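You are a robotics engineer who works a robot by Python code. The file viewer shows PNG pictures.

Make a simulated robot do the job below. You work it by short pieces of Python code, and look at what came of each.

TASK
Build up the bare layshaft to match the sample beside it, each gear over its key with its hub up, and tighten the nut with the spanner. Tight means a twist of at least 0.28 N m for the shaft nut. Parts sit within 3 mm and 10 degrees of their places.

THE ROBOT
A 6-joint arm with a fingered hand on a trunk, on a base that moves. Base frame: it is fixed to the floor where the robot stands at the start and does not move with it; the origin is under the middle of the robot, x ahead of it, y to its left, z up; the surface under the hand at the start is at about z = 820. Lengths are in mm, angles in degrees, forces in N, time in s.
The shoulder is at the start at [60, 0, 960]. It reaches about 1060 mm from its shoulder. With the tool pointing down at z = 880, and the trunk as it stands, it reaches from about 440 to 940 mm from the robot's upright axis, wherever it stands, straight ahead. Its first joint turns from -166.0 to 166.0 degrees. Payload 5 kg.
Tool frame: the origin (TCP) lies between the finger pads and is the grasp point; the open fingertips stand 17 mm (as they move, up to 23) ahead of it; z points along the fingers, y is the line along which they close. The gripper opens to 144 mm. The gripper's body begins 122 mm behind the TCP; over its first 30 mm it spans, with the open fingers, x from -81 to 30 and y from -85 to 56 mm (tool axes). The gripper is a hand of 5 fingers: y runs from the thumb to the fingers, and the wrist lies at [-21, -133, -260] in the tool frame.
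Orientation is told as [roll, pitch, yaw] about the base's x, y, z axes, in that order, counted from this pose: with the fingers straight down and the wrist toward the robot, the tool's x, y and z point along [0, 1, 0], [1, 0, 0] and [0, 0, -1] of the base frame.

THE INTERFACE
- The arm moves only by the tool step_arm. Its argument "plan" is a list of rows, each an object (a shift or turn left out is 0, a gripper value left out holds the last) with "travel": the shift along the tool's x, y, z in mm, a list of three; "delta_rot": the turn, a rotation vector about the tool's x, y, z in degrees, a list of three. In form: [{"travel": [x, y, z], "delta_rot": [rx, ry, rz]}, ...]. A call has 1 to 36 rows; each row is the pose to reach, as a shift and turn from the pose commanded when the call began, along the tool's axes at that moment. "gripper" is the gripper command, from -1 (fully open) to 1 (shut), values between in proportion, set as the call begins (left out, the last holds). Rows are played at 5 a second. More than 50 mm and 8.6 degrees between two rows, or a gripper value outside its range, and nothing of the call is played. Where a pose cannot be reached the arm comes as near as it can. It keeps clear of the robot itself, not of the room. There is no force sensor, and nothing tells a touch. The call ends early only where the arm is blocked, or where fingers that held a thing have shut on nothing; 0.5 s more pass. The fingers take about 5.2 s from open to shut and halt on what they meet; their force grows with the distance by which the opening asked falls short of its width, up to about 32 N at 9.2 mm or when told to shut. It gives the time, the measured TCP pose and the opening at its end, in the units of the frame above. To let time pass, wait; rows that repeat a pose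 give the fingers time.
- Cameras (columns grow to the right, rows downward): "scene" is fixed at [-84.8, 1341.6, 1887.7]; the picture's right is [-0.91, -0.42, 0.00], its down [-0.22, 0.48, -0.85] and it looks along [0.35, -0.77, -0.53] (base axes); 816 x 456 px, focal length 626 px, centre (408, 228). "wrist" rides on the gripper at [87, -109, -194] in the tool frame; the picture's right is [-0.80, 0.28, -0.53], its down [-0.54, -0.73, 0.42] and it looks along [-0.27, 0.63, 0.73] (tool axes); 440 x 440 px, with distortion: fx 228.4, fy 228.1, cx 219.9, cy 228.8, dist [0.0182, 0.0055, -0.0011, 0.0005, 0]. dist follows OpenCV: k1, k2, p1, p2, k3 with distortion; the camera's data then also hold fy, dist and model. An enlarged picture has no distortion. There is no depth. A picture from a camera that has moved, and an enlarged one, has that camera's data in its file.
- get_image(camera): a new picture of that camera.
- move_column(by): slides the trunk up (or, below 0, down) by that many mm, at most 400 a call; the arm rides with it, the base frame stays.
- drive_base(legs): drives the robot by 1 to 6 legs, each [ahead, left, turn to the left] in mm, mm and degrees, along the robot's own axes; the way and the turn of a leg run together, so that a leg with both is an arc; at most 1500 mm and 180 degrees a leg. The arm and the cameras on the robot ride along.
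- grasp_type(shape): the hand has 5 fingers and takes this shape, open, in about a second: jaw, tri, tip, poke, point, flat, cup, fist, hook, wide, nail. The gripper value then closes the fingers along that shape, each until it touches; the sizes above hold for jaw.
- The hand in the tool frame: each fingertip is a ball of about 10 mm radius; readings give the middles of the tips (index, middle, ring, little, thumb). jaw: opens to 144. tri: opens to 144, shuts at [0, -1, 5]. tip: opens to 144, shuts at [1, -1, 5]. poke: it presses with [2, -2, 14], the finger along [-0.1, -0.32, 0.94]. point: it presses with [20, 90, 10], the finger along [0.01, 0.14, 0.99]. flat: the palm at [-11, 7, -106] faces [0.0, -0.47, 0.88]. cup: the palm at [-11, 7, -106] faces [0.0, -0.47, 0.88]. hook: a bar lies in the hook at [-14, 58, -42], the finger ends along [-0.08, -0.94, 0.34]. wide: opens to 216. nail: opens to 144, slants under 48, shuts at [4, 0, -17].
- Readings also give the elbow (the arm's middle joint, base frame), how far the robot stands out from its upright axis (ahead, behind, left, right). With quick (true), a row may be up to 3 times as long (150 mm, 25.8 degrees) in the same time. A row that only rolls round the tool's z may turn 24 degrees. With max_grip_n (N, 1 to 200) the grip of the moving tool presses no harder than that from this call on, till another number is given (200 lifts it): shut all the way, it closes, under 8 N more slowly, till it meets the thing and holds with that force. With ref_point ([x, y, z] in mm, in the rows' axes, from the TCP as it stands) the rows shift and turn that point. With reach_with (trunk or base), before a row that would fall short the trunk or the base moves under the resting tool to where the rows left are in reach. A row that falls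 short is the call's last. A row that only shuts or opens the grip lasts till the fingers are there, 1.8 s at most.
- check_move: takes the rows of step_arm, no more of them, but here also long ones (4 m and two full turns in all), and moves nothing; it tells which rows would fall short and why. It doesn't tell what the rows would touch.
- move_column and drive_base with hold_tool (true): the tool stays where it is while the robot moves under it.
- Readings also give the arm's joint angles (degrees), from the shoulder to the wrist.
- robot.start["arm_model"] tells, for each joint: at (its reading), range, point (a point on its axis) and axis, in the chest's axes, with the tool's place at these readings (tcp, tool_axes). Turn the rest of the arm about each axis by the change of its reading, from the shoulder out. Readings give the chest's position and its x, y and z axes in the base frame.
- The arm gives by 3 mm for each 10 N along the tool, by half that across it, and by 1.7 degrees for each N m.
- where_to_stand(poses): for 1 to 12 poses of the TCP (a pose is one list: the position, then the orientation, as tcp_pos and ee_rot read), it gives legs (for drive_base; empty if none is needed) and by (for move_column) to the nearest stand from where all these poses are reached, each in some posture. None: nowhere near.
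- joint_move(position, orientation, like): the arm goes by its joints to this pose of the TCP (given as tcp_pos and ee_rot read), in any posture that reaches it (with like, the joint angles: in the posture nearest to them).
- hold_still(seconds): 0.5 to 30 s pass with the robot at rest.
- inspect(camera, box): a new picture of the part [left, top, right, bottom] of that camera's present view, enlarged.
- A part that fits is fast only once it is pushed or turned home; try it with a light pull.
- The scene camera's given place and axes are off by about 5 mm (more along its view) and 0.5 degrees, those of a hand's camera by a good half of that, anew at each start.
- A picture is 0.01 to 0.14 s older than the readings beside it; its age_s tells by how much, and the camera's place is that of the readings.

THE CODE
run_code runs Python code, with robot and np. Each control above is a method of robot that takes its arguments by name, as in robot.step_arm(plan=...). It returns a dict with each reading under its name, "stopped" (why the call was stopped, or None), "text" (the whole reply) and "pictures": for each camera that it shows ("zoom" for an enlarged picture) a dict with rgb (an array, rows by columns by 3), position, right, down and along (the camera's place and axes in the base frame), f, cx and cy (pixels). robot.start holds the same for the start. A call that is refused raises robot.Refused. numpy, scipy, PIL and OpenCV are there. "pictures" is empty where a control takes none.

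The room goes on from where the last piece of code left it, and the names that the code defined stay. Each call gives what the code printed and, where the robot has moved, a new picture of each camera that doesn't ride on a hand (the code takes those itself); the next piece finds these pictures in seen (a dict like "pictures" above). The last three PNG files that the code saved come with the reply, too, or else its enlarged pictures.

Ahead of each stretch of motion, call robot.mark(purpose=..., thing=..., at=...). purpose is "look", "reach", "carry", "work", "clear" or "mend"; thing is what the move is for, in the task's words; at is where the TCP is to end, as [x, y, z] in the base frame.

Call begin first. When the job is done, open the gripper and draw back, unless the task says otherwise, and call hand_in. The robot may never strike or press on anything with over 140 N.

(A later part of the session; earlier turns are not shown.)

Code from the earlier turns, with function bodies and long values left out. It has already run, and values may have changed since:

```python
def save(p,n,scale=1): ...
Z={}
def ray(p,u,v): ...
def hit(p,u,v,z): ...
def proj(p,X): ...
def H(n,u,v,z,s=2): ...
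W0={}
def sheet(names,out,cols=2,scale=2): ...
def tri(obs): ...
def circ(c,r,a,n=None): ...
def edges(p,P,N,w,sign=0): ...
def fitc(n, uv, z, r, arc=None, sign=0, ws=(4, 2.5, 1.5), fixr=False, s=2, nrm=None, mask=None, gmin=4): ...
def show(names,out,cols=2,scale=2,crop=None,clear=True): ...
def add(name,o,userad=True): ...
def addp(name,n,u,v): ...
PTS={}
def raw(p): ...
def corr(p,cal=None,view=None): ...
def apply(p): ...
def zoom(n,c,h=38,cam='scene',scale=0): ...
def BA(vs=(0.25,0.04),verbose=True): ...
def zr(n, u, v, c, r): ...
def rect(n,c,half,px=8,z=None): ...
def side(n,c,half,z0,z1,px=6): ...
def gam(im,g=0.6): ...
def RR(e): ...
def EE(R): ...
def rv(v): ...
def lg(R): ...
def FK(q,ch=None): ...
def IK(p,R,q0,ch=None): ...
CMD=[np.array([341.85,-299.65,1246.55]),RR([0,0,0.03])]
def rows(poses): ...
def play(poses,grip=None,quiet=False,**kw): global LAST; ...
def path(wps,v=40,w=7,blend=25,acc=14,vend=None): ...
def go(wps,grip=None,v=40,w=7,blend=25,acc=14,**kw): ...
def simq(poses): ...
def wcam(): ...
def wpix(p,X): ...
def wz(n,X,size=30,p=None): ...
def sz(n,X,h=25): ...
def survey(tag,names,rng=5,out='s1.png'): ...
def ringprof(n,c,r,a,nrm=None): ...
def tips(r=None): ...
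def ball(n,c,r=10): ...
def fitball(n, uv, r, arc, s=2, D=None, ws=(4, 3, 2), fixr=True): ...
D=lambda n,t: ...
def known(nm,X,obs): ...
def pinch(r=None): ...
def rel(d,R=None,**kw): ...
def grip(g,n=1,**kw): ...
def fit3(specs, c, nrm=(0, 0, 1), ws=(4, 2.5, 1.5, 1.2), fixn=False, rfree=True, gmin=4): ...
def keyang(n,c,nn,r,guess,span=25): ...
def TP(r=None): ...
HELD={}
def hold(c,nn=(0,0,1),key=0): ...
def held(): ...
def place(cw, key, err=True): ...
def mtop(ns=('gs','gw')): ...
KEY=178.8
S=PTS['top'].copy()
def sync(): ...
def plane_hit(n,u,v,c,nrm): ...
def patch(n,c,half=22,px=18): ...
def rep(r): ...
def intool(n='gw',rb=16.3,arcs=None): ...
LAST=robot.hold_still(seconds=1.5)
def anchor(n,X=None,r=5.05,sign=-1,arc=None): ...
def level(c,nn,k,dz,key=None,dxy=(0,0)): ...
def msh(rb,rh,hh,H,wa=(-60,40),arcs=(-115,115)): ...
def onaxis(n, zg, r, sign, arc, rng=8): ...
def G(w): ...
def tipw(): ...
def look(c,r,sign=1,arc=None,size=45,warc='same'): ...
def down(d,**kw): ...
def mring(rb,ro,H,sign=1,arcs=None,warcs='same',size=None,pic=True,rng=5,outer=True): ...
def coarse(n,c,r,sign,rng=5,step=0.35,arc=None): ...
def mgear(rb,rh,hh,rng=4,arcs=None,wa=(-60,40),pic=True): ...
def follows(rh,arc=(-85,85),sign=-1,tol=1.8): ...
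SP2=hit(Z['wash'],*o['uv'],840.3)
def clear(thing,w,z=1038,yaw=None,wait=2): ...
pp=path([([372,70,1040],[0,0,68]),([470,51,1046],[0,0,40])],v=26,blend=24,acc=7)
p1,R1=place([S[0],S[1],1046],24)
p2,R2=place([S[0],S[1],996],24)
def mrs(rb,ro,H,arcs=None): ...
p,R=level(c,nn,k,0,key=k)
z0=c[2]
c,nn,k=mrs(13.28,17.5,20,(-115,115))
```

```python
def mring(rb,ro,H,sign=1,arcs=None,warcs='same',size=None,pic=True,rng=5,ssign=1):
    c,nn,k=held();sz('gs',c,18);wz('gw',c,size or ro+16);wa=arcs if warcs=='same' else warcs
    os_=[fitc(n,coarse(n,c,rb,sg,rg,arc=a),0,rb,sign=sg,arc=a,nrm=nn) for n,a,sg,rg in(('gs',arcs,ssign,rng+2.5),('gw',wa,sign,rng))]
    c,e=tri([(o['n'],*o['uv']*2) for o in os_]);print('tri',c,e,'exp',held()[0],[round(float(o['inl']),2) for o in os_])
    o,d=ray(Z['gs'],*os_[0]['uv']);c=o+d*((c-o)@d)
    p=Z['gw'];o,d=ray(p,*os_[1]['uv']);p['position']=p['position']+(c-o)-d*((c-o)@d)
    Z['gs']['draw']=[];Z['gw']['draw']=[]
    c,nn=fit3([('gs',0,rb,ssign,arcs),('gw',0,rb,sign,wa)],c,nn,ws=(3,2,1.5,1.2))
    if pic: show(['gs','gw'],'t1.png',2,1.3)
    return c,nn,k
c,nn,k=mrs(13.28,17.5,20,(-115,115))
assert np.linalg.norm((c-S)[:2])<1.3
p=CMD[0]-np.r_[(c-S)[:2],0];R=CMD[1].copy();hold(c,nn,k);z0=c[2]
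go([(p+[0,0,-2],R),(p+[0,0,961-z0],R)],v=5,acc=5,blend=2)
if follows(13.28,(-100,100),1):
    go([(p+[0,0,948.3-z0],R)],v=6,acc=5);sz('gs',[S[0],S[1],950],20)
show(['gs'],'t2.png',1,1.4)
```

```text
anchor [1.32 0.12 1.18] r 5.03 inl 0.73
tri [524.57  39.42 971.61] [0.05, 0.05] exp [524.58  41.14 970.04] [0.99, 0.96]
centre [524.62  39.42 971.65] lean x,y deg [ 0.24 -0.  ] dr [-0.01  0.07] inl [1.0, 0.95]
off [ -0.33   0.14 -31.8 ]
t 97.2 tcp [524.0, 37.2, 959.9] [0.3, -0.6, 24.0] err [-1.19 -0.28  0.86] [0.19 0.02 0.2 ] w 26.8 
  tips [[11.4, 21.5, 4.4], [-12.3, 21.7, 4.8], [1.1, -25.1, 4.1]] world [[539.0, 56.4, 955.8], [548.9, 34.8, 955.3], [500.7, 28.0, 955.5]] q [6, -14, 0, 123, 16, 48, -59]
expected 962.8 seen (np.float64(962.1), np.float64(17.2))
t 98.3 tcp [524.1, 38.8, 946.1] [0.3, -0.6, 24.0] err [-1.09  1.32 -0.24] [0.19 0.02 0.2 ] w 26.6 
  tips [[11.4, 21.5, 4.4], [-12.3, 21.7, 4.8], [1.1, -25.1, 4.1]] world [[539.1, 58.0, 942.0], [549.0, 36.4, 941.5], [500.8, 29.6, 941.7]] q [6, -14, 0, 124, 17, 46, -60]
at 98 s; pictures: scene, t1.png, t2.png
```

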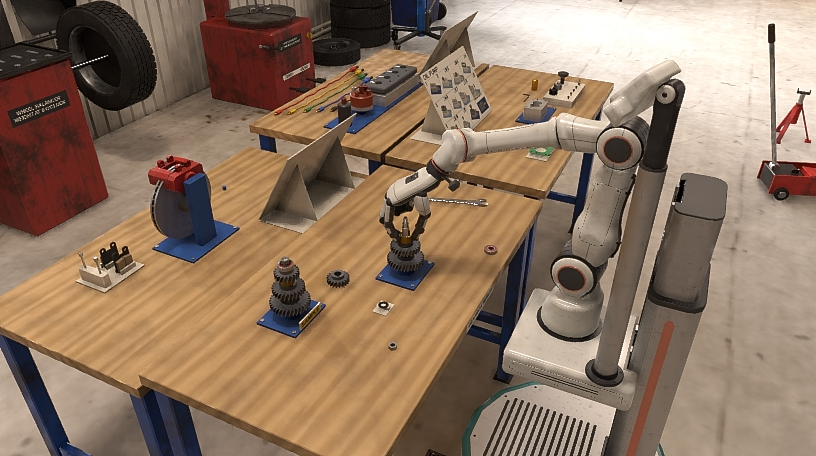

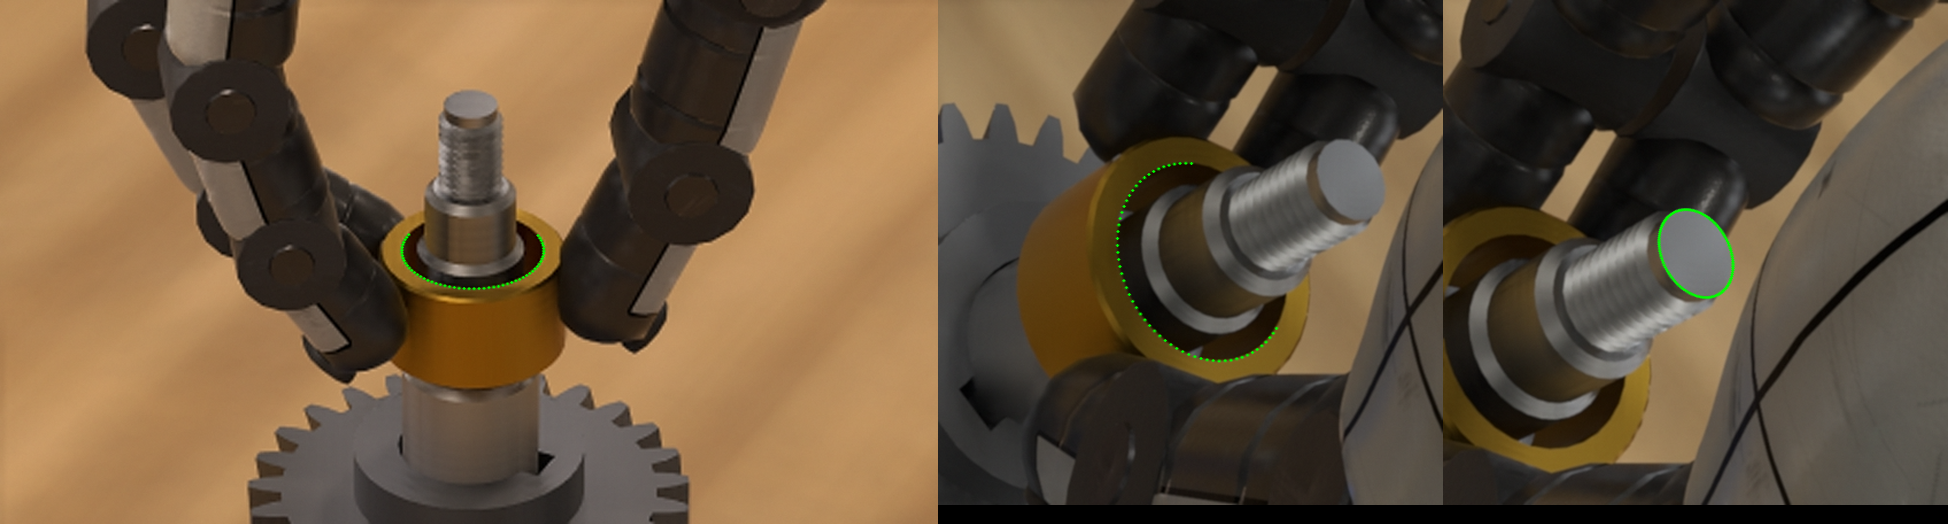

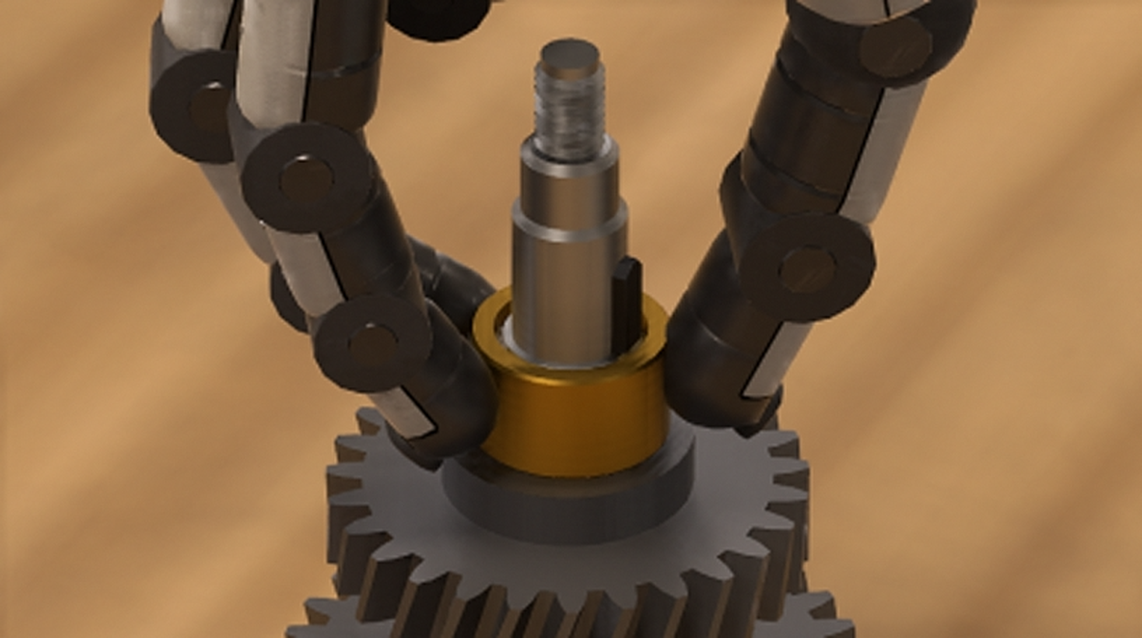

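```python
SM=PTS['small'].copy()
robot.mark(purpose='clear',thing='tall spacer',at=[524,39,946])
grip(G(46),1,quiet=True)
robot.mark(purpose='reach',thing='small gear',at=[676,157,836])
pp=path([([525,39,1052],[0,0,18]),([650,140,1010],[0,0,-5],35),([SM[0]-1,SM[1],915],[0,0,-15],32),([SM[0]-1,SM[1],861],[0,0,-15],18)],v=32,blend=28);simq(pp)
play(pp,G(70))
o=look(SM,10.28,size=60);print(keyang('lw',o[1]['c'],None,10.28,128,10))
```

```text
rows 17 end q [-20.  16.   0. 104. -47.  40.  50.] margin 23 max step 13.3
t 104.6 tcp [676.1, 158.1, 860.4] [0.1, 0.0, -14.9] err [ 0.18  0.62 -0.6 ] [ 0.1  -0.03  0.1 ] w 67.5 
  tips [[13.1, 43.6, 5.1], [-12.2, 45.1, 5.7], [0.4, -45.9, 3.7]] world [[721.6, 159.6, 855.3], [716.5, 134.7, 854.7], [631.8, 170.3, 856.7]] q [-20, 16, 0, 104, -47, 40, 51]
ls [677.02 157.57 846.2 ] 10.32 0.88
lw [676.25 157.8  846.2 ] 10.23 0.89
(np.float64(127.9), np.float64(7.2))
at 105 s; pictures: scene, t1.png
```

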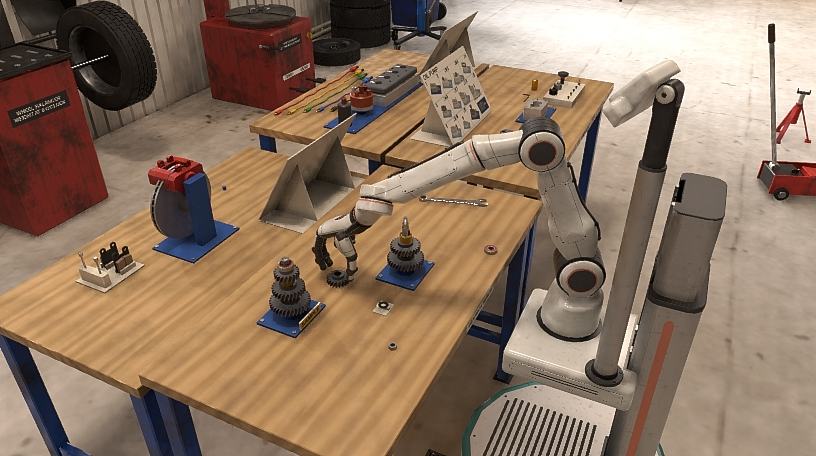

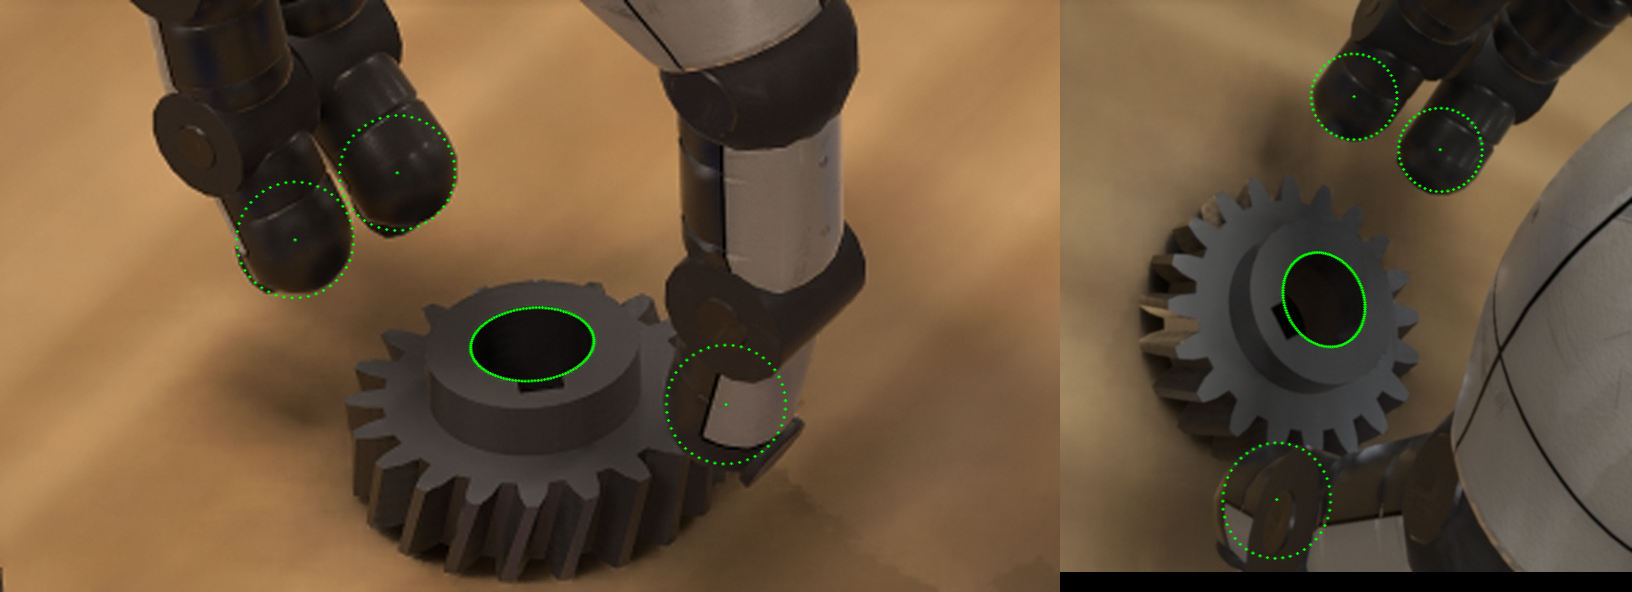

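```python
down([-.4,-.6,-25.6])
grip(1.0,4,max_grip_n=22)
hold([676.7,157.6,846.2],key=128)
robot.mark(purpose='carry',thing='small gear',at=[524,39,965])
rel([0,0,20],v=8,acc=5)
c,nn,k=mgear(10.3,18,10,5)
```

```text
t 105.6 tcp [675.3, 157.0, 836.9] [0.1, -0.1, -14.9] err [-0.22  0.12  1.5 ] [ 0.07 -0.12  0.1 ] w 67.5 
  tips [[13.1, 43.6, 5.1], [-11.6, 45.5, 4.9], [0.4, -45.9, 3.7]] world [[720.8, 158.5, 831.9], [716.3, 134.1, 832.1], [631.1, 169.2, 833.1]] q [-20, 17, 0, 106, -50, 37, 55]
t 107.4 tcp [674.6, 157.8, 837.2] [0.2, 0.1, -14.8] err [-0.92  0.92  1.8 ] [0.22 0.05 0.2 ] w 55.2 
  tips [[11.6, 37.5, 5.3], [-12.4, 36.8, 5.7], [-0.4, -38.1, 4.0]] world [[713.8, 159.5, 831.9], [707.0, 136.4, 831.4], [637.7, 167.2, 833.3]] q [-20, 17, 0, 105, -49, 37, 54]
t 108.7 tcp [675.4, 156.9, 855.6] [0.1, 0.0, -14.8] err [-0.12  0.02  0.2 ] [ 0.1  -0.03  0.2 ] w 54.1 
  tips [[13.4, 38.7, 5.5], [-12.5, 37.6, 6.2], [-0.4, -38.1, 4.0]] world [[716.2, 160.0, 850.1], [708.6, 135.2, 849.4], [638.5, 166.3, 851.6]] q [-20, 16, 0, 104, -48, 39, 51]
tri [676.31 157.04 863.81] [0.53, 0.53] exp [677.49 156.72 864.6 ]
centre [676.77 157.29 863.91] lean x,y deg [0.11 0.03] dr [ 0.01  0.02 -0.   -0.   -0.    0.  ] inl [0.89, 0.88, 0.86, 1.0, 0.96, 0.89]
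keyway [[126.8, 7.5], [127.1, 7.5]]
at 109 s; pictures: scene, t1.png
```

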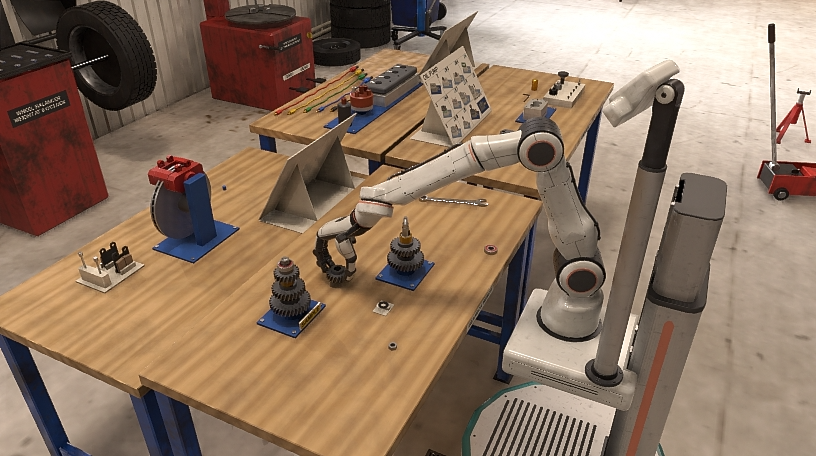

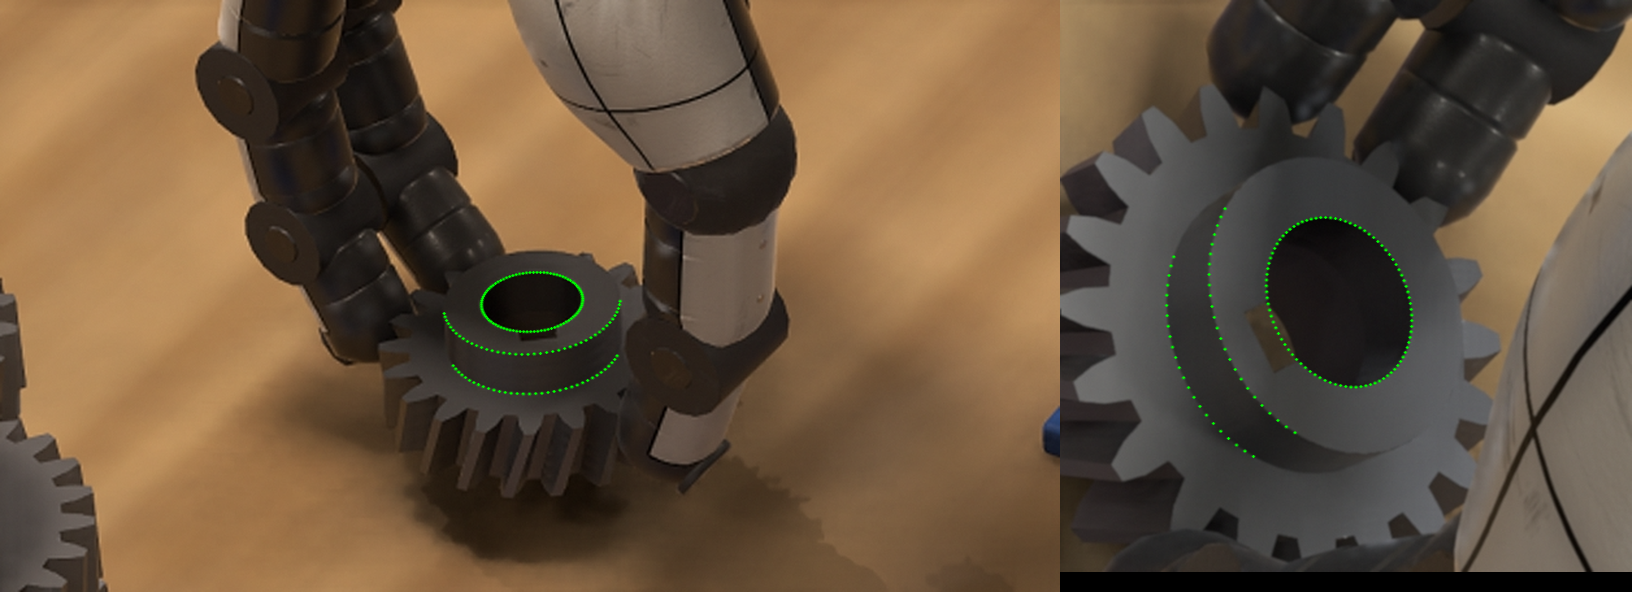

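```python
hold(c,nn,k)
p1,R1=place([S[0],S[1]-.7,1054],KEY,False);p2,R2=place([S[0],S[1]-.7,1005],KEY,False)
pp=path([([655,140,p1[2]-4],[0,0,8]),(p1,R1),(p2,R2,9)],v=21,blend=22,acc=5);simq(pp)
print(np.array([p+R@HELD['c'] for p,R in pp])[-9:-3])
play(pp)
c,nn,k=msh(10.3,18,10,26,arcs=None)
```

```text
rows 27 end q [  9. -12.   0. 115.  16.  63. -78.] margin 32 max step 8.6
[[ 536.02   47.21 1053.18]
 [ 529.31   41.99 1050.68]
 [ 526.31   39.64 1045.6 ]
 [ 525.2    38.77 1038.21]
 [ 524.96   38.58 1029.68]
 [ 524.95   38.57 1020.85]]
t 115.0 tcp [523.9, 38.0, 996.1] [0.0, 0.1, 36.8] err [-0.51  0.73 -0.59] [-0.24  0.07 -0.1 ] w 54.0 
  tips [[12.4, 37.4, 6.0], [-12.0, 36.7, 6.2], [-0.4, -38.1, 4.0]] world [[546.4, 70.3, 990.0], [560.5, 50.4, 989.8], [493.6, 14.9, 992.2]] q [9, -12, 0, 115, 15, 63, -77]
anchor [1.11 1.17 0.86] r 5.05 inl 1.0
tri [ 524.38   39.15 1005.41] [0.02, 0.02] exp [ 524.45   39.34 1004.41]
centre [ 524.37   39.15 1005.38] lean x,y deg [-0.02  0.7 ] dr [ 0.01  0.    0.   -0.01  0.01 -0.  ] inl [0.89, 0.86, 0.89, 1.0, 0.53, 0.27]
keyway [[178.9, 7.4], [178.7, 7.5]]
off [-0.58 -0.12  1.93] bottom [ -0.57  -0.44 979.39]
at 115 s; pictures: scene, t1.png
```

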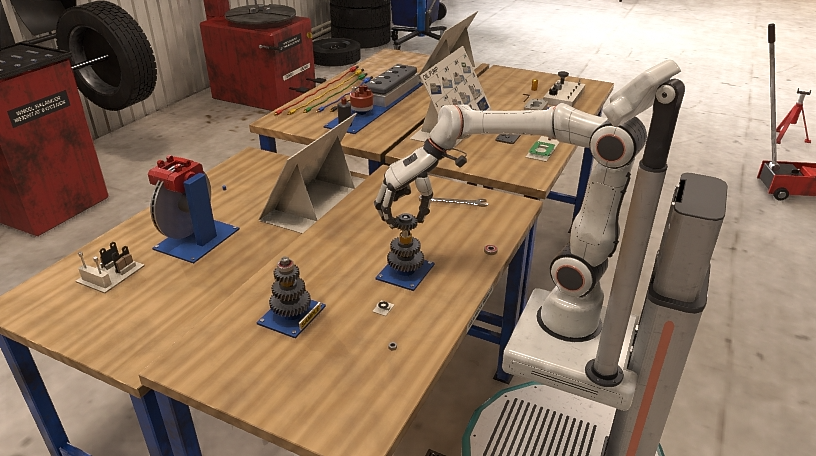

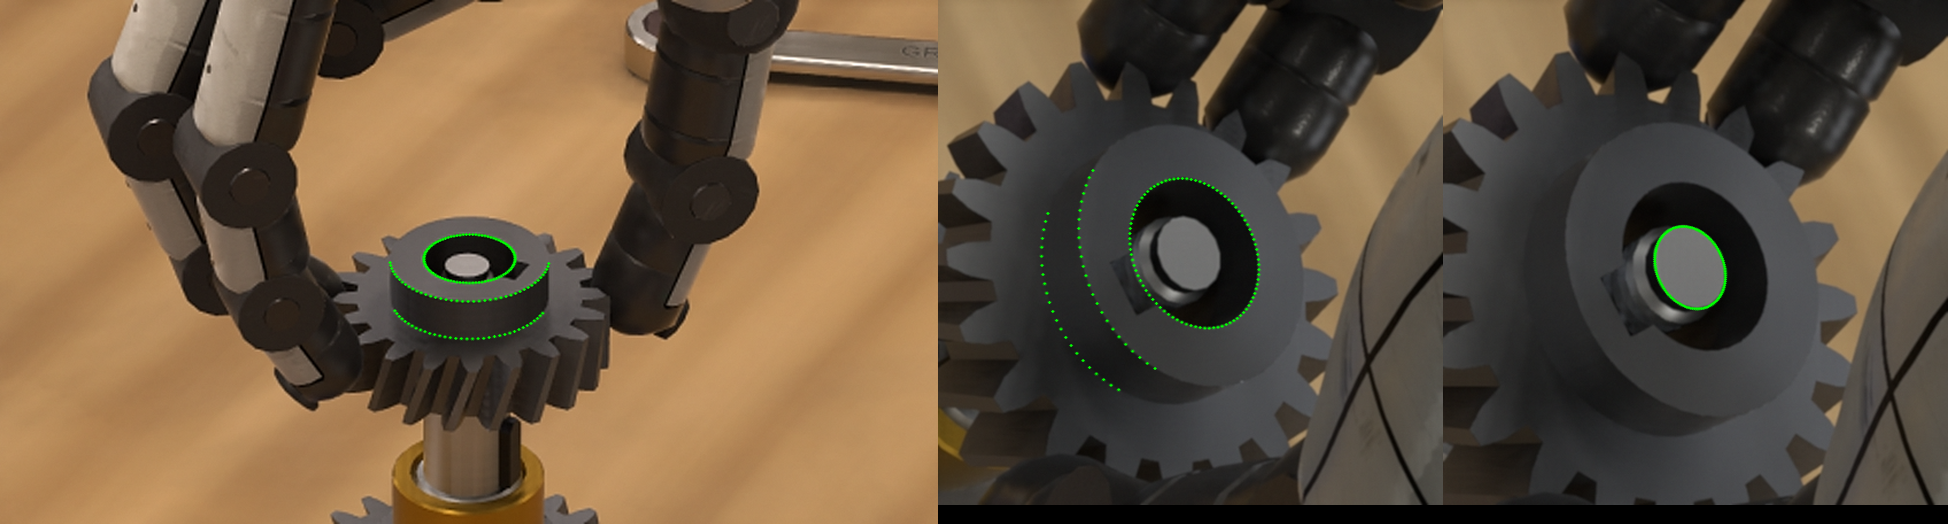

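```python
p,R=level(c,nn,k,0);z0=c[2]
go([(p+[0,0,-2],R),(p+[0,0,990-z0],R)],v=4,acc=5,blend=2)
if follows(18,tol=2.2):
    go([(p+[0,0,974.3-z0],R)],v=6,acc=5);follows(18)
show(['gs'],'t2.png',1,1.4)
```

```text
t 116.5 tcp [524.6, 37.7, 981.8] [0.5, -0.4, 36.8] err [-0.39  0.2   0.51] [-0.24 -0.06 -0.2 ] w 54.2 
  tips [[12.4, 37.4, 6.0], [-11.5, 37.4, 5.9], [-0.4, -38.1, 4.0]] world [[547.1, 70.1, 976.2], [561.4, 51.0, 976.1], [494.3, 14.6, 977.5]] q [10, -11, 0, 117, 18, 61, -79]
expected 991.1 seen (np.float64(990.0), np.float64(19.2))
t 117.6 tcp [525.6, 37.2, 964.1] [0.5, -0.4, 36.8] err [ 0.61 -0.3  -1.49] [-0.24 -0.06 -0.2 ] w 54.2 
  tips [[12.4, 37.4, 6.0], [-11.5, 37.4, 5.9], [-0.4, -38.1, 4.0]] world [[548.1, 69.6, 958.5], [562.4, 50.5, 958.4], [495.3, 14.1, 959.8]] q [10, -11, 0, 119, 20, 59, -80]
expected 973.4 seen (np.float64(974.1), np.float64(17.7))
at 118 s; pictures: scene, t2.png
```

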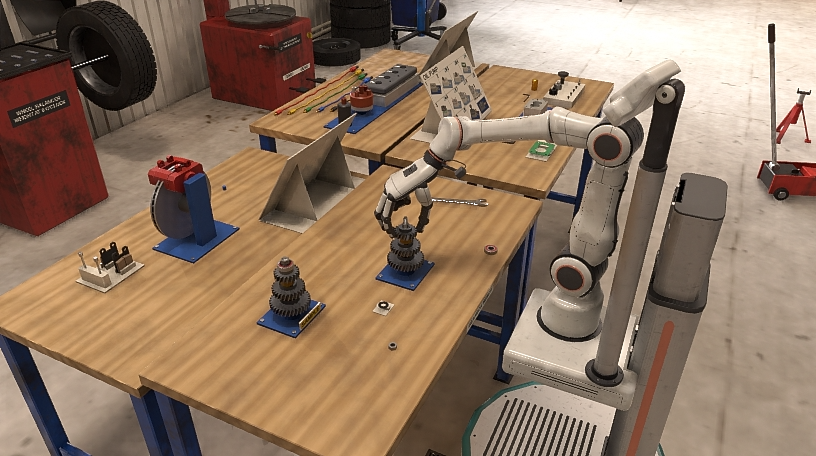

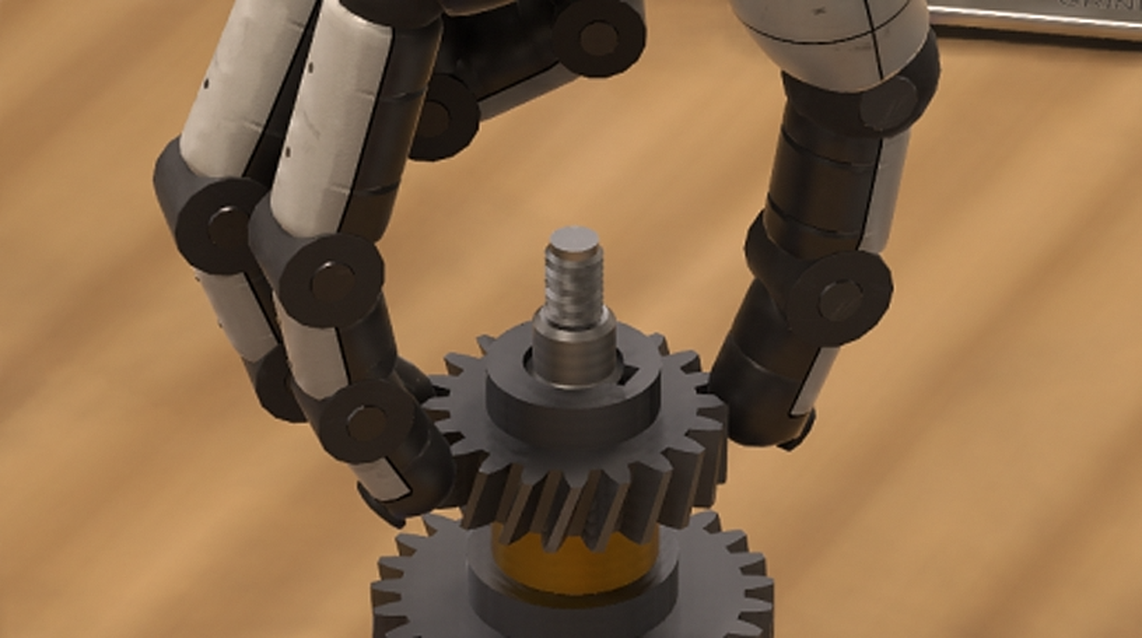

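```python
BR=PTS['brg'].copy()
for y in(35,45,55): print(y,IK(np.array([339,-164,836]),RR([0,0,y]),LAST['joint angles']))
clear('small gear',68,z=1034)
robot.mark(purpose='reach',thing='bearing',at=[338,-164,836])
pp=path([([380,-120,1030],[0,0,42],35),([BR[0],BR[1],930],[0,0,45],32),([BR[0],BR[1]-1,858],[0,0,45],18)],v=35,blend=30);simq(pp)
play(pp,G(48))
o=look(BR,8.75)
```

```text
35 (array([  54.81,  -11.82,    0.  ,  139.2 ,   23.68,   71.66, -134.4 ]), np.float64(4.855484428027655e-13), np.float64(7.796599293255525))
45 (array([  53.86,   -7.98,    0.  ,  135.6 ,   18.96,   77.39, -142.52]), np.float64(4.499902922027895e-13), np.float64(11.395745142079704))
55 (array([  52.4 ,   -4.47,    0.  ,  132.09,   13.94,   82.76, -150.13]), np.float64(8.315337602444675e-14), np.float64(14.906367755832889))
t 120.3 tcp [525.6, 36.0, 1034.6] [0.5, -0.4, 36.8] err [ 0.61 -1.5   0.6 ] [-0.24 -0.06 -0.2 ] w 68.0 
  tips [[11.8, 44.3, 6.3], [-12.1, 44.0, 6.7], [0.3, -46.3, 3.8]] world [[554.0, 72.1, 1028.7], [568.1, 52.7, 1028.1], [488.3, 8.5, 1030.5]] q [10, -12, 0, 111, 13, 68, -76]
rows 17 end q [  54.  -10.    0.  134.   17.   81. -141.] margin 13 max step 7.4
t 124.1 tcp [337.6, -164.4, 858.3] [0.0, 0.1, 45.1] err [-1.06  0.22  0.3 ] [-0.07  0.07  0.1 ] w 48.1 
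  tips [[11.3, 34.8, 4.8], [-12.0, 34.4, 6.0], [0.1, -35.5, 4.1]] world [[354.2, -131.8, 853.4], [370.4, -148.5, 852.2], [312.5, -189.5, 854.3]] q [54, -10, 0, 134, 16, 81, -141]
ls [ 338.84 -163.53  831.68] 8.79 1.0
lw [ 337.26 -165.36  831.68] 8.74 1.0
at 124 s; pictures: scene, t1.png
```

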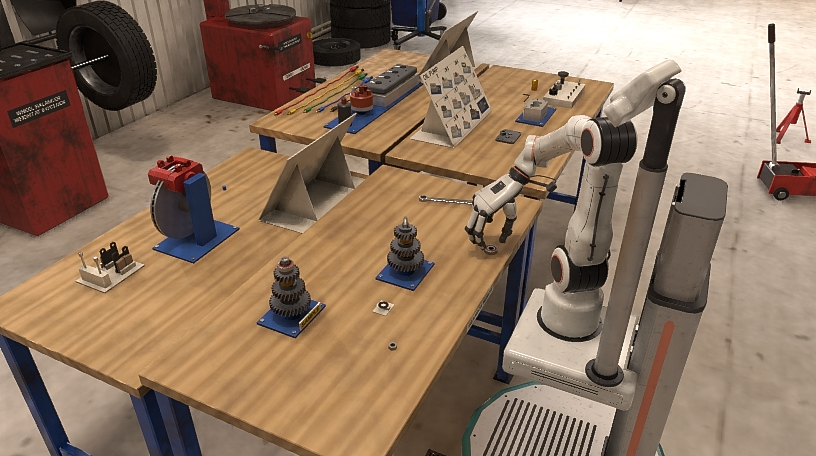

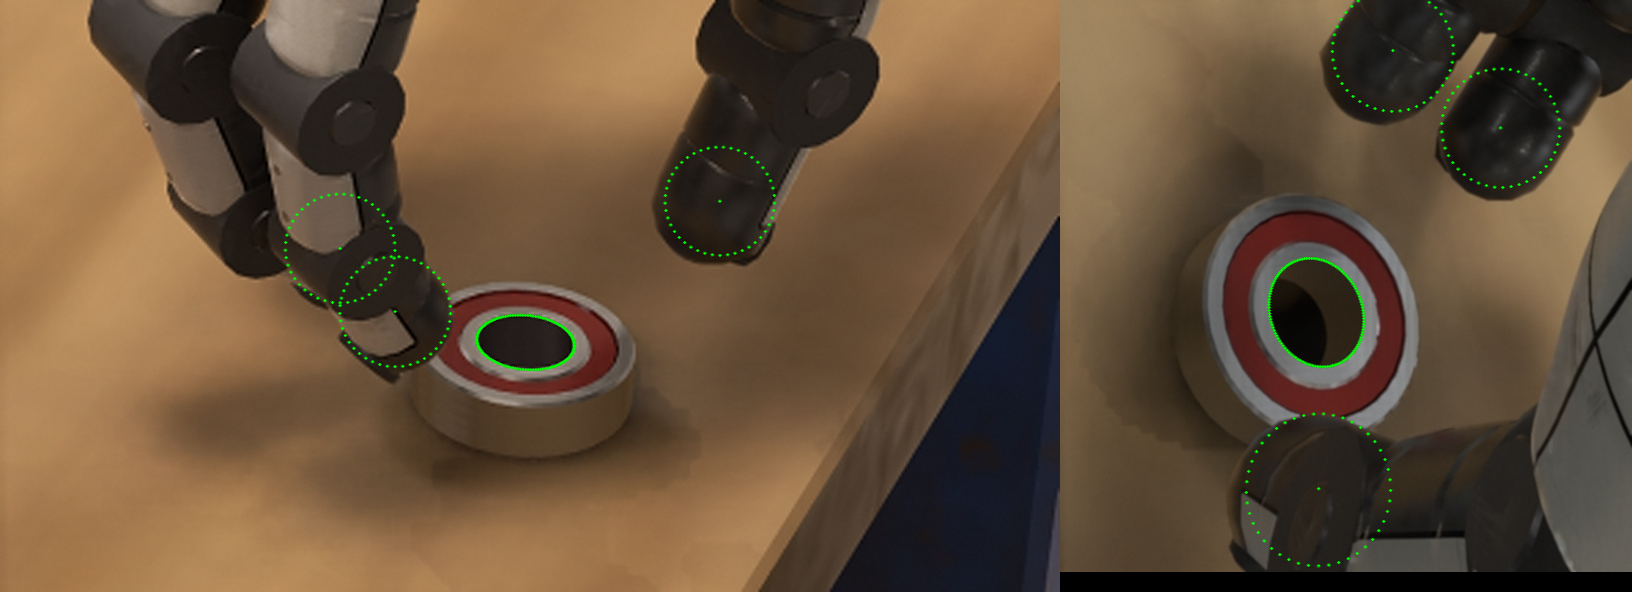

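```python
down([-.4,-1.5,-22.9])
grip(1.0,3,max_grip_n=9)
p,R=TP();hold([p[0]+.2,p[1]+.6,832.2],key=45)
intool(rb=8.75)
robot.mark(purpose='carry',thing='bearing',at=[524,39,991])
rel([0,0,14],v=6,acc=5)
intool(rb=8.75)
c,nn,k=mring(8.75,20,12,rng=3.5)
```

```text
t 125.0 tcp [338.1, -166.8, 837.9] [0.0, 0.1, 45.1] err [-0.16 -0.68  2.8 ] [-0.07  0.07  0.1 ] w 48.5 
  tips [[11.3, 34.8, 4.8], [-12.0, 34.4, 6.0], [0.1, -35.5, 4.1]] world [[354.7, -134.2, 833.0], [370.9, -150.9, 831.8], [313.0, -191.9, 833.9]] q [54, -8, 0, 135, 19, 78, -143]
t 127.1 tcp [337.8, -167.1, 837.8] [-0.1, 0.4, 45.0] err [-0.46 -0.98  2.7 ] [-0.35  0.21  0.  ] w 32.2 
  tips [[12.9, 25.2, 5.2], [-13.6, 24.5, 4.4], [0.0, -29.4, 4.0]] world [[346.5, -140.2, 832.4], [364.7, -159.4, 833.3], [317.0, -187.9, 834.0]] q [54, -8, 0, 135, 18, 77, -142]
in tool: by plane [ 3.45 -1.12  5.6 ] by size [ 3.13 -0.71  6.31] inl 1.0 key 35.3
t 128.3 tcp [337.2, -165.2, 849.1] [0.0, 0.1, 45.0] err [-1.06  0.92 -0.  ] [-0.07  0.07  0.  ] w 31.9 
  tips [[12.6, 26.2, 5.3], [-13.6, 24.5, 4.4], [0.5, -27.6, 4.3]] world [[346.8, -137.8, 843.8], [364.1, -157.5, 844.7], [317.3, -184.4, 844.8]] q [54, -9, 0, 135, 17, 80, -142]
in tool: by plane [ 1.03 -0.39  5.6 ] by size [ 1.8  -1.38  3.88] inl 1.0 key 41.7
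tri [ 336.66 -164.77  843.18] [0.17, 0.17] exp [ 337.41 -164.57  843.5 ] [0.87, 1.0]
centre [ 336.79 -164.8   843.27] lean x,y deg [-1.26  0.05] dr [0.06 0.06] inl [1.0, 1.0]
at 128 s; pictures: scene, t1.png
```

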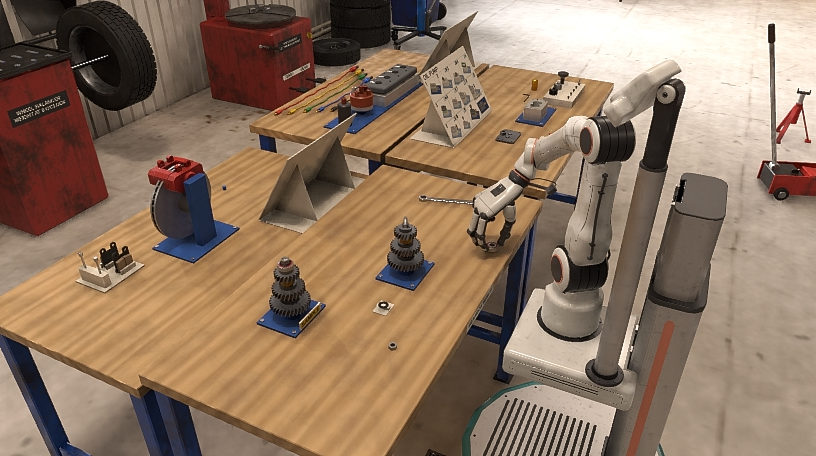

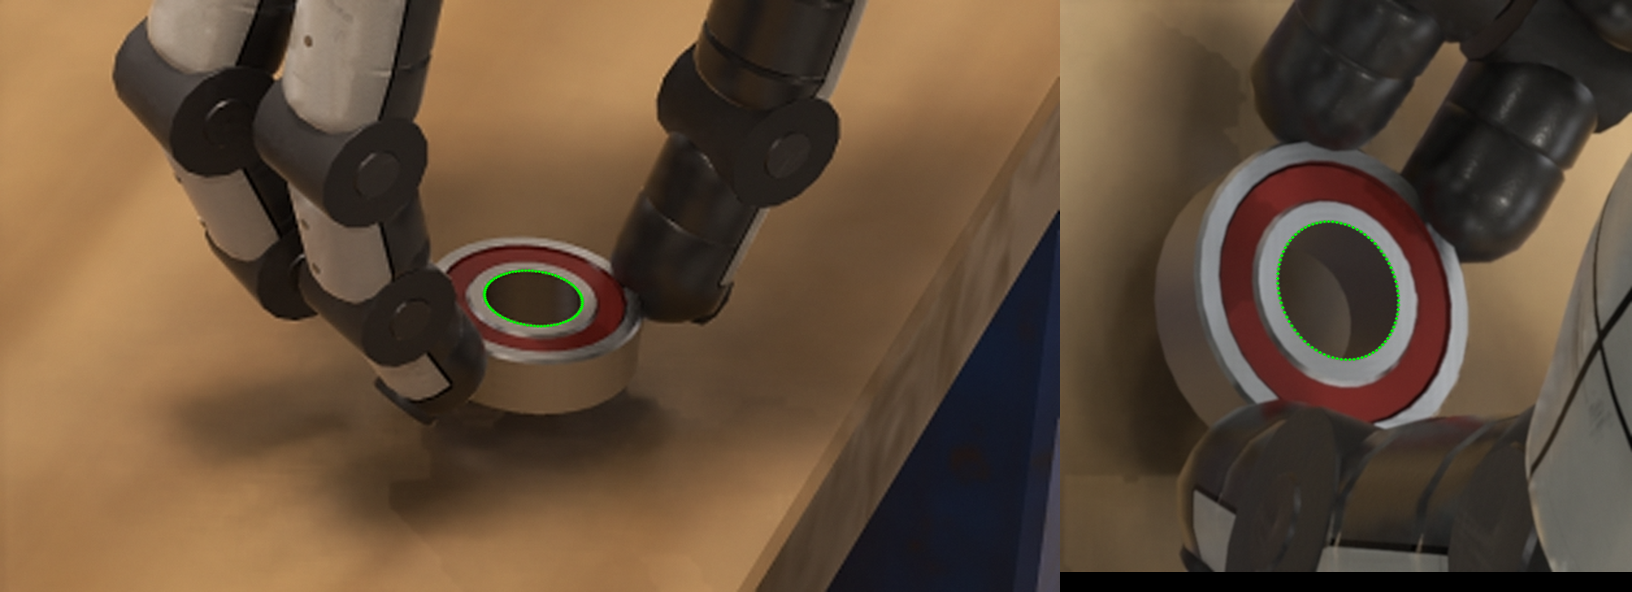

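```python
rel([12,8,22],v=12,acc=5)
intool(rb=8.75)
c,nn,k=mring(8.75,20,12,rng=3.5)
```

```text
t 129.6 tcp [350.3, -158.1, 872.7] [0.1, 0.2, 45.0] err [0.04 0.02 1.6 ] [-0.07  0.21 -0.  ] w 30.3 
  tips [[12.6, 26.2, 5.3], [-13.5, 24.2, 6.0], [0.5, -27.6, 4.3]] world [[359.9, -130.7, 867.3], [376.9, -150.5, 866.6], [330.4, -177.3, 868.5]] q [52, -11, 0, 133, 16, 82, -138]
in tool: by plane [ 2.65 -3.44  5.61] by size [ 2.36 -3.07  6.25] inl 1.0 key 37.2
tri [ 348.74 -158.42  863.9 ] [0.38, 0.38] exp [ 350.5  -157.47  867.1 ] [0.98, 1.0]
centre [ 349.05 -158.48  864.11] lean x,y deg [ 0.03 -0.97] dr [0.07 0.14] inl [1.0, 1.0]
at 130 s; pictures: scene, t1.png
```

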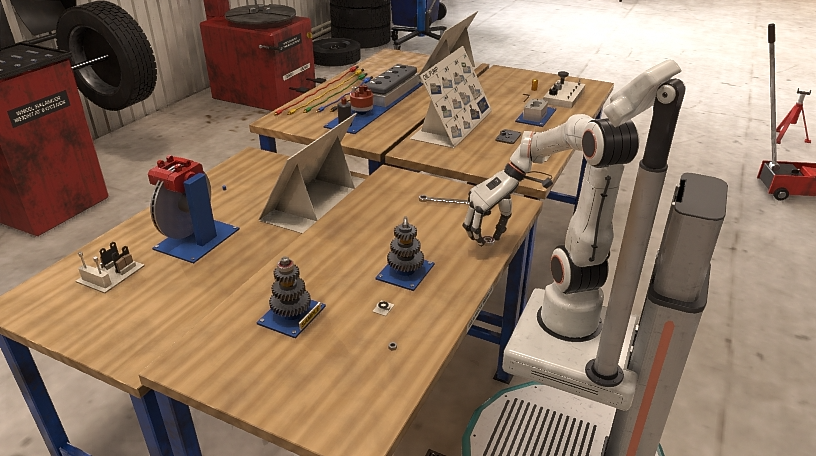

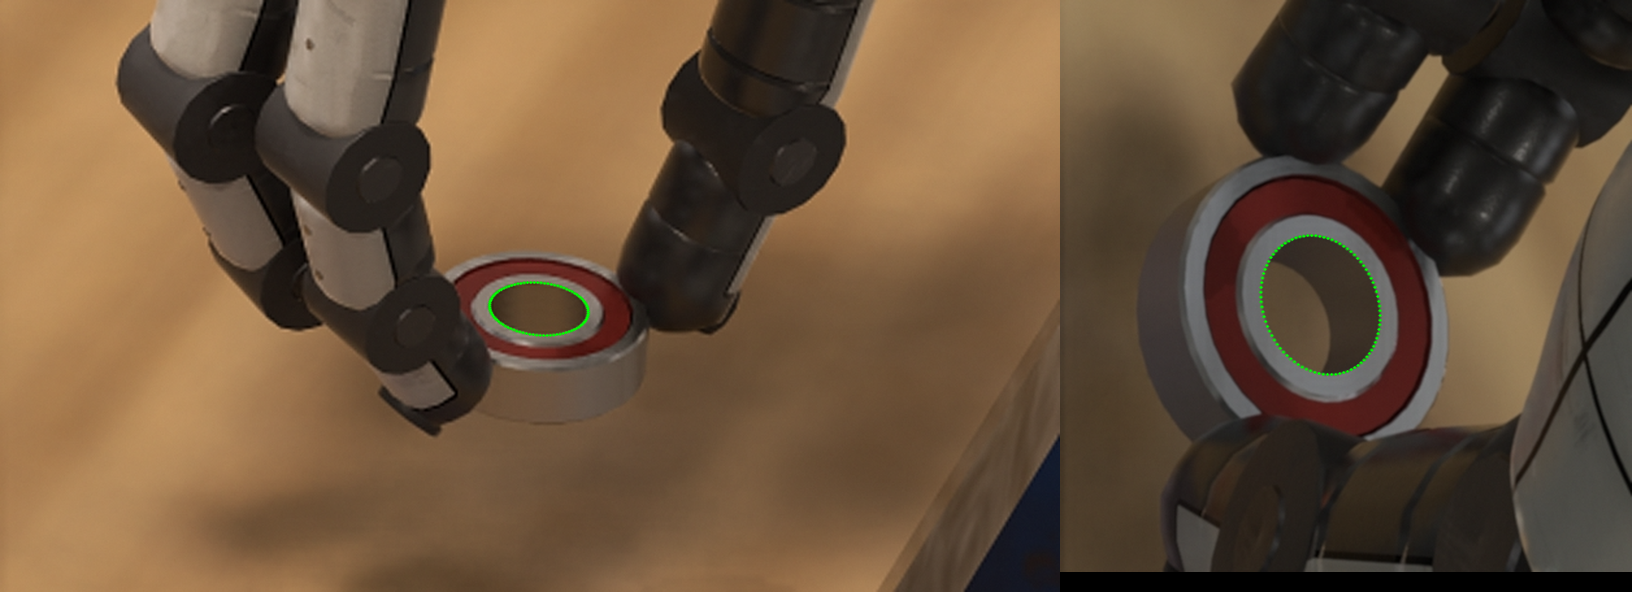

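```python
o_,M_=raw(W0['w_big']);Rs_=RR([0,0,0.1]);MT=(Rs_.T@(o_-np.array([341.9,-299.6,1246.4])),Rs_.T@M_);print(MT[0])
def camtool(p):
    o,M=raw(p);R=M@MT[1].T;return o-R@MT[0],R
def resync():
    # the pose that comes with a fresh picture
    p,R=camtool(wcam());LAST['tcp_pos']=p.round(2).tolist();LAST['ee_rot']=EE(R).round(2).tolist();return p,EE(R)
print(LAST['tcp_pos'],resync())
hold(c,nn,k);print(HELD['c'])
p1,R1=place([S[0]-.3,S[1]-.5,1036],27,False);p2,R2=place([S[0]-.3,S[1]-.5,1018],27,False)
pp=path([([420,-80,960],[0,0,38]),([490,0,p1[2]+3],[0,0,31]),(p1,R1,14),(p2,R2,8)],v=21,blend=16,acc=5);simq(pp)
print(np.array([p+R@HELD['c'] for p,R in pp])[-14:-2])
play(pp);print(resync())
c,nn,k=mring(8.75,20,12,rng=3.5);print(c-S)
```

```text
[  85.19 -109.45 -193.7 ]
[350.3, -158.1, 872.7] (array([ 347.58, -158.05,  872.01]), array([-0.  ,  0.21, 45.21]))
[-1.35  0.76  7.89]
rows 23 end q [  6. -15.   0. 114.   7.  61. -59.] margin 14 max step 5.0
[[ 436.98  -62.84  971.43]
 [ 447.57  -50.75  984.59]
 [ 458.15  -38.66  997.75]
 [ 468.74  -26.57 1010.91]
 [ 478.84  -15.04 1023.45]
 [ 487.55   -5.07 1033.72]
 [ 495.73    4.46 1038.04]
 [ 504.49   14.84 1037.81]
 [ 513.27   25.27 1037.01]
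 [ 520.05   33.31 1035.5 ]
 [ 523.34   37.21 1031.67]
 [ 524.44   38.52 1025.56]]
t 134.6 tcp [522.4, 40.6, 1025.2] [-0.9, 0.9, 27.1] err [-1.02  0.84 -0.69] [-0.19 -0.06 -0.11] w 31.6 
  tips [[11.4, 25.5, 4.8], [-13.5, 24.2, 6.0], [0.1, -28.8, 3.3]] world [[539.9, 62.3, 1019.8], [550.1, 39.5, 1019.0], [496.7, 27.5, 1022.4]] q [6, -15, 0, 114, 7, 61, -59]
(array([ 522.9 ,   41.82, 1025.66]), array([-0.84,  0.91, 27.28]))
tri [ 522.31   40.79 1020.1 ] [0.49, 0.49] exp [ 524.13   40.81 1017.78] [0.91, 0.83]
centre [ 522.73   40.77 1020.38] lean x,y deg [ 0.64 -0.56] dr [0.05 0.05] inl [1.0, 0.87]
[-2.22  1.5  16.92]
at 135 s; pictures: scene, t1.png
```

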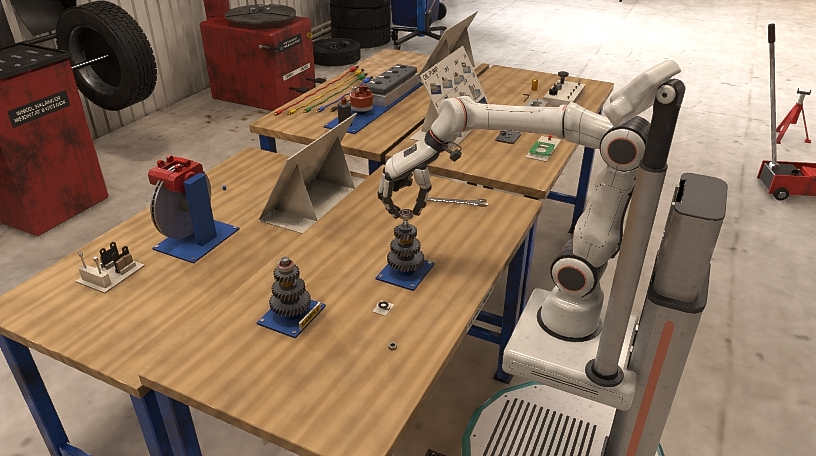

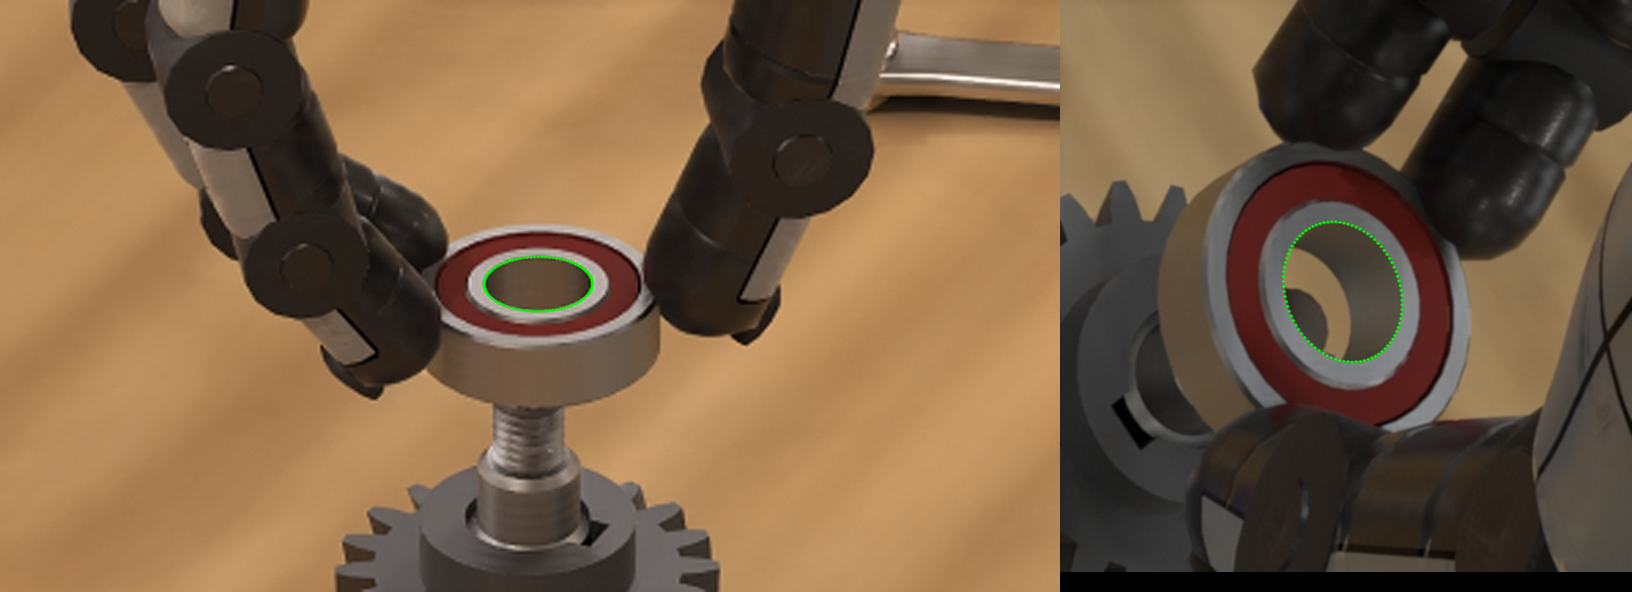

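```python
def TP(r=None): return CMD[0].copy(),CMD[1].copy()
hold(c,nn,k)
HUB=np.array([S[0],S[1],974.1]);wz('aw',HUB,28);anchor('aw',HUB,18,-1,(-70,40))
c,nn,k=mring(8.75,20,12,rng=3.5,pic=False);print(c-S);show(['aw'],'t2.png',1,1.2)
assert np.linalg.norm((c-S)[:2])<3.5
p,R=level(c,nn,k,0,key=k);z0=c[2]
go([(p+[0,0,-2],R),(p+[0,0,1002-z0],R)],v=6,acc=5,blend=2)
wz('aw',PTS['top'],16);anchor('aw')
c,nn,k=mring(8.75,20,12,rng=3,pic=False);print(c-S);show(['gs','gw','aw'],'t1.png',3,1.15)
```

```text
anchor [0.52 0.54 0.23] r 17.85 inl 0.97
tri [ 522.25   41.39 1020.69] [0.22, 0.22] exp [ 522.73   40.77 1020.38] [1.0, 0.88]
centre [ 522.43   41.39 1020.81] lean x,y deg [ 0.63 -0.59] dr [0.05 0.03] inl [1.0, 0.88]
[-2.52  2.11 17.36]
t 135.9 tcp [525.3, 39.0, 1006.2] [-1.3, 0.5, 27.1] err [-0.59  1.3  -0.9 ] [ 0.23  0.03 -0.1 ] w 30.5 
  tips [[11.4, 25.5, 4.8], [-13.4, 23.5, 6.2], [0.9, -28.9, 4.4]] world [[542.8, 60.6, 1000.9], [552.3, 37.6, 1000.1], [499.2, 26.5, 1002.0]] q [6, -15, 0, 116, 9, 57, -60]
anchor [1.08 0.06 0.78] r 5.03 inl 0.95
tri [ 524.42   40.13 1001.25] [0.12, 0.12] exp [ 524.95   39.27 1002.  ] [0.79, 1.0]
centre [ 524.5    40.14 1001.35] lean x,y deg [-0.65  0.46] dr [0.05 0.02] inl [0.83, 1.0]
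[-0.44  0.87 -2.11]
at 136 s; pictures: scene, t2.png, t1.png
```

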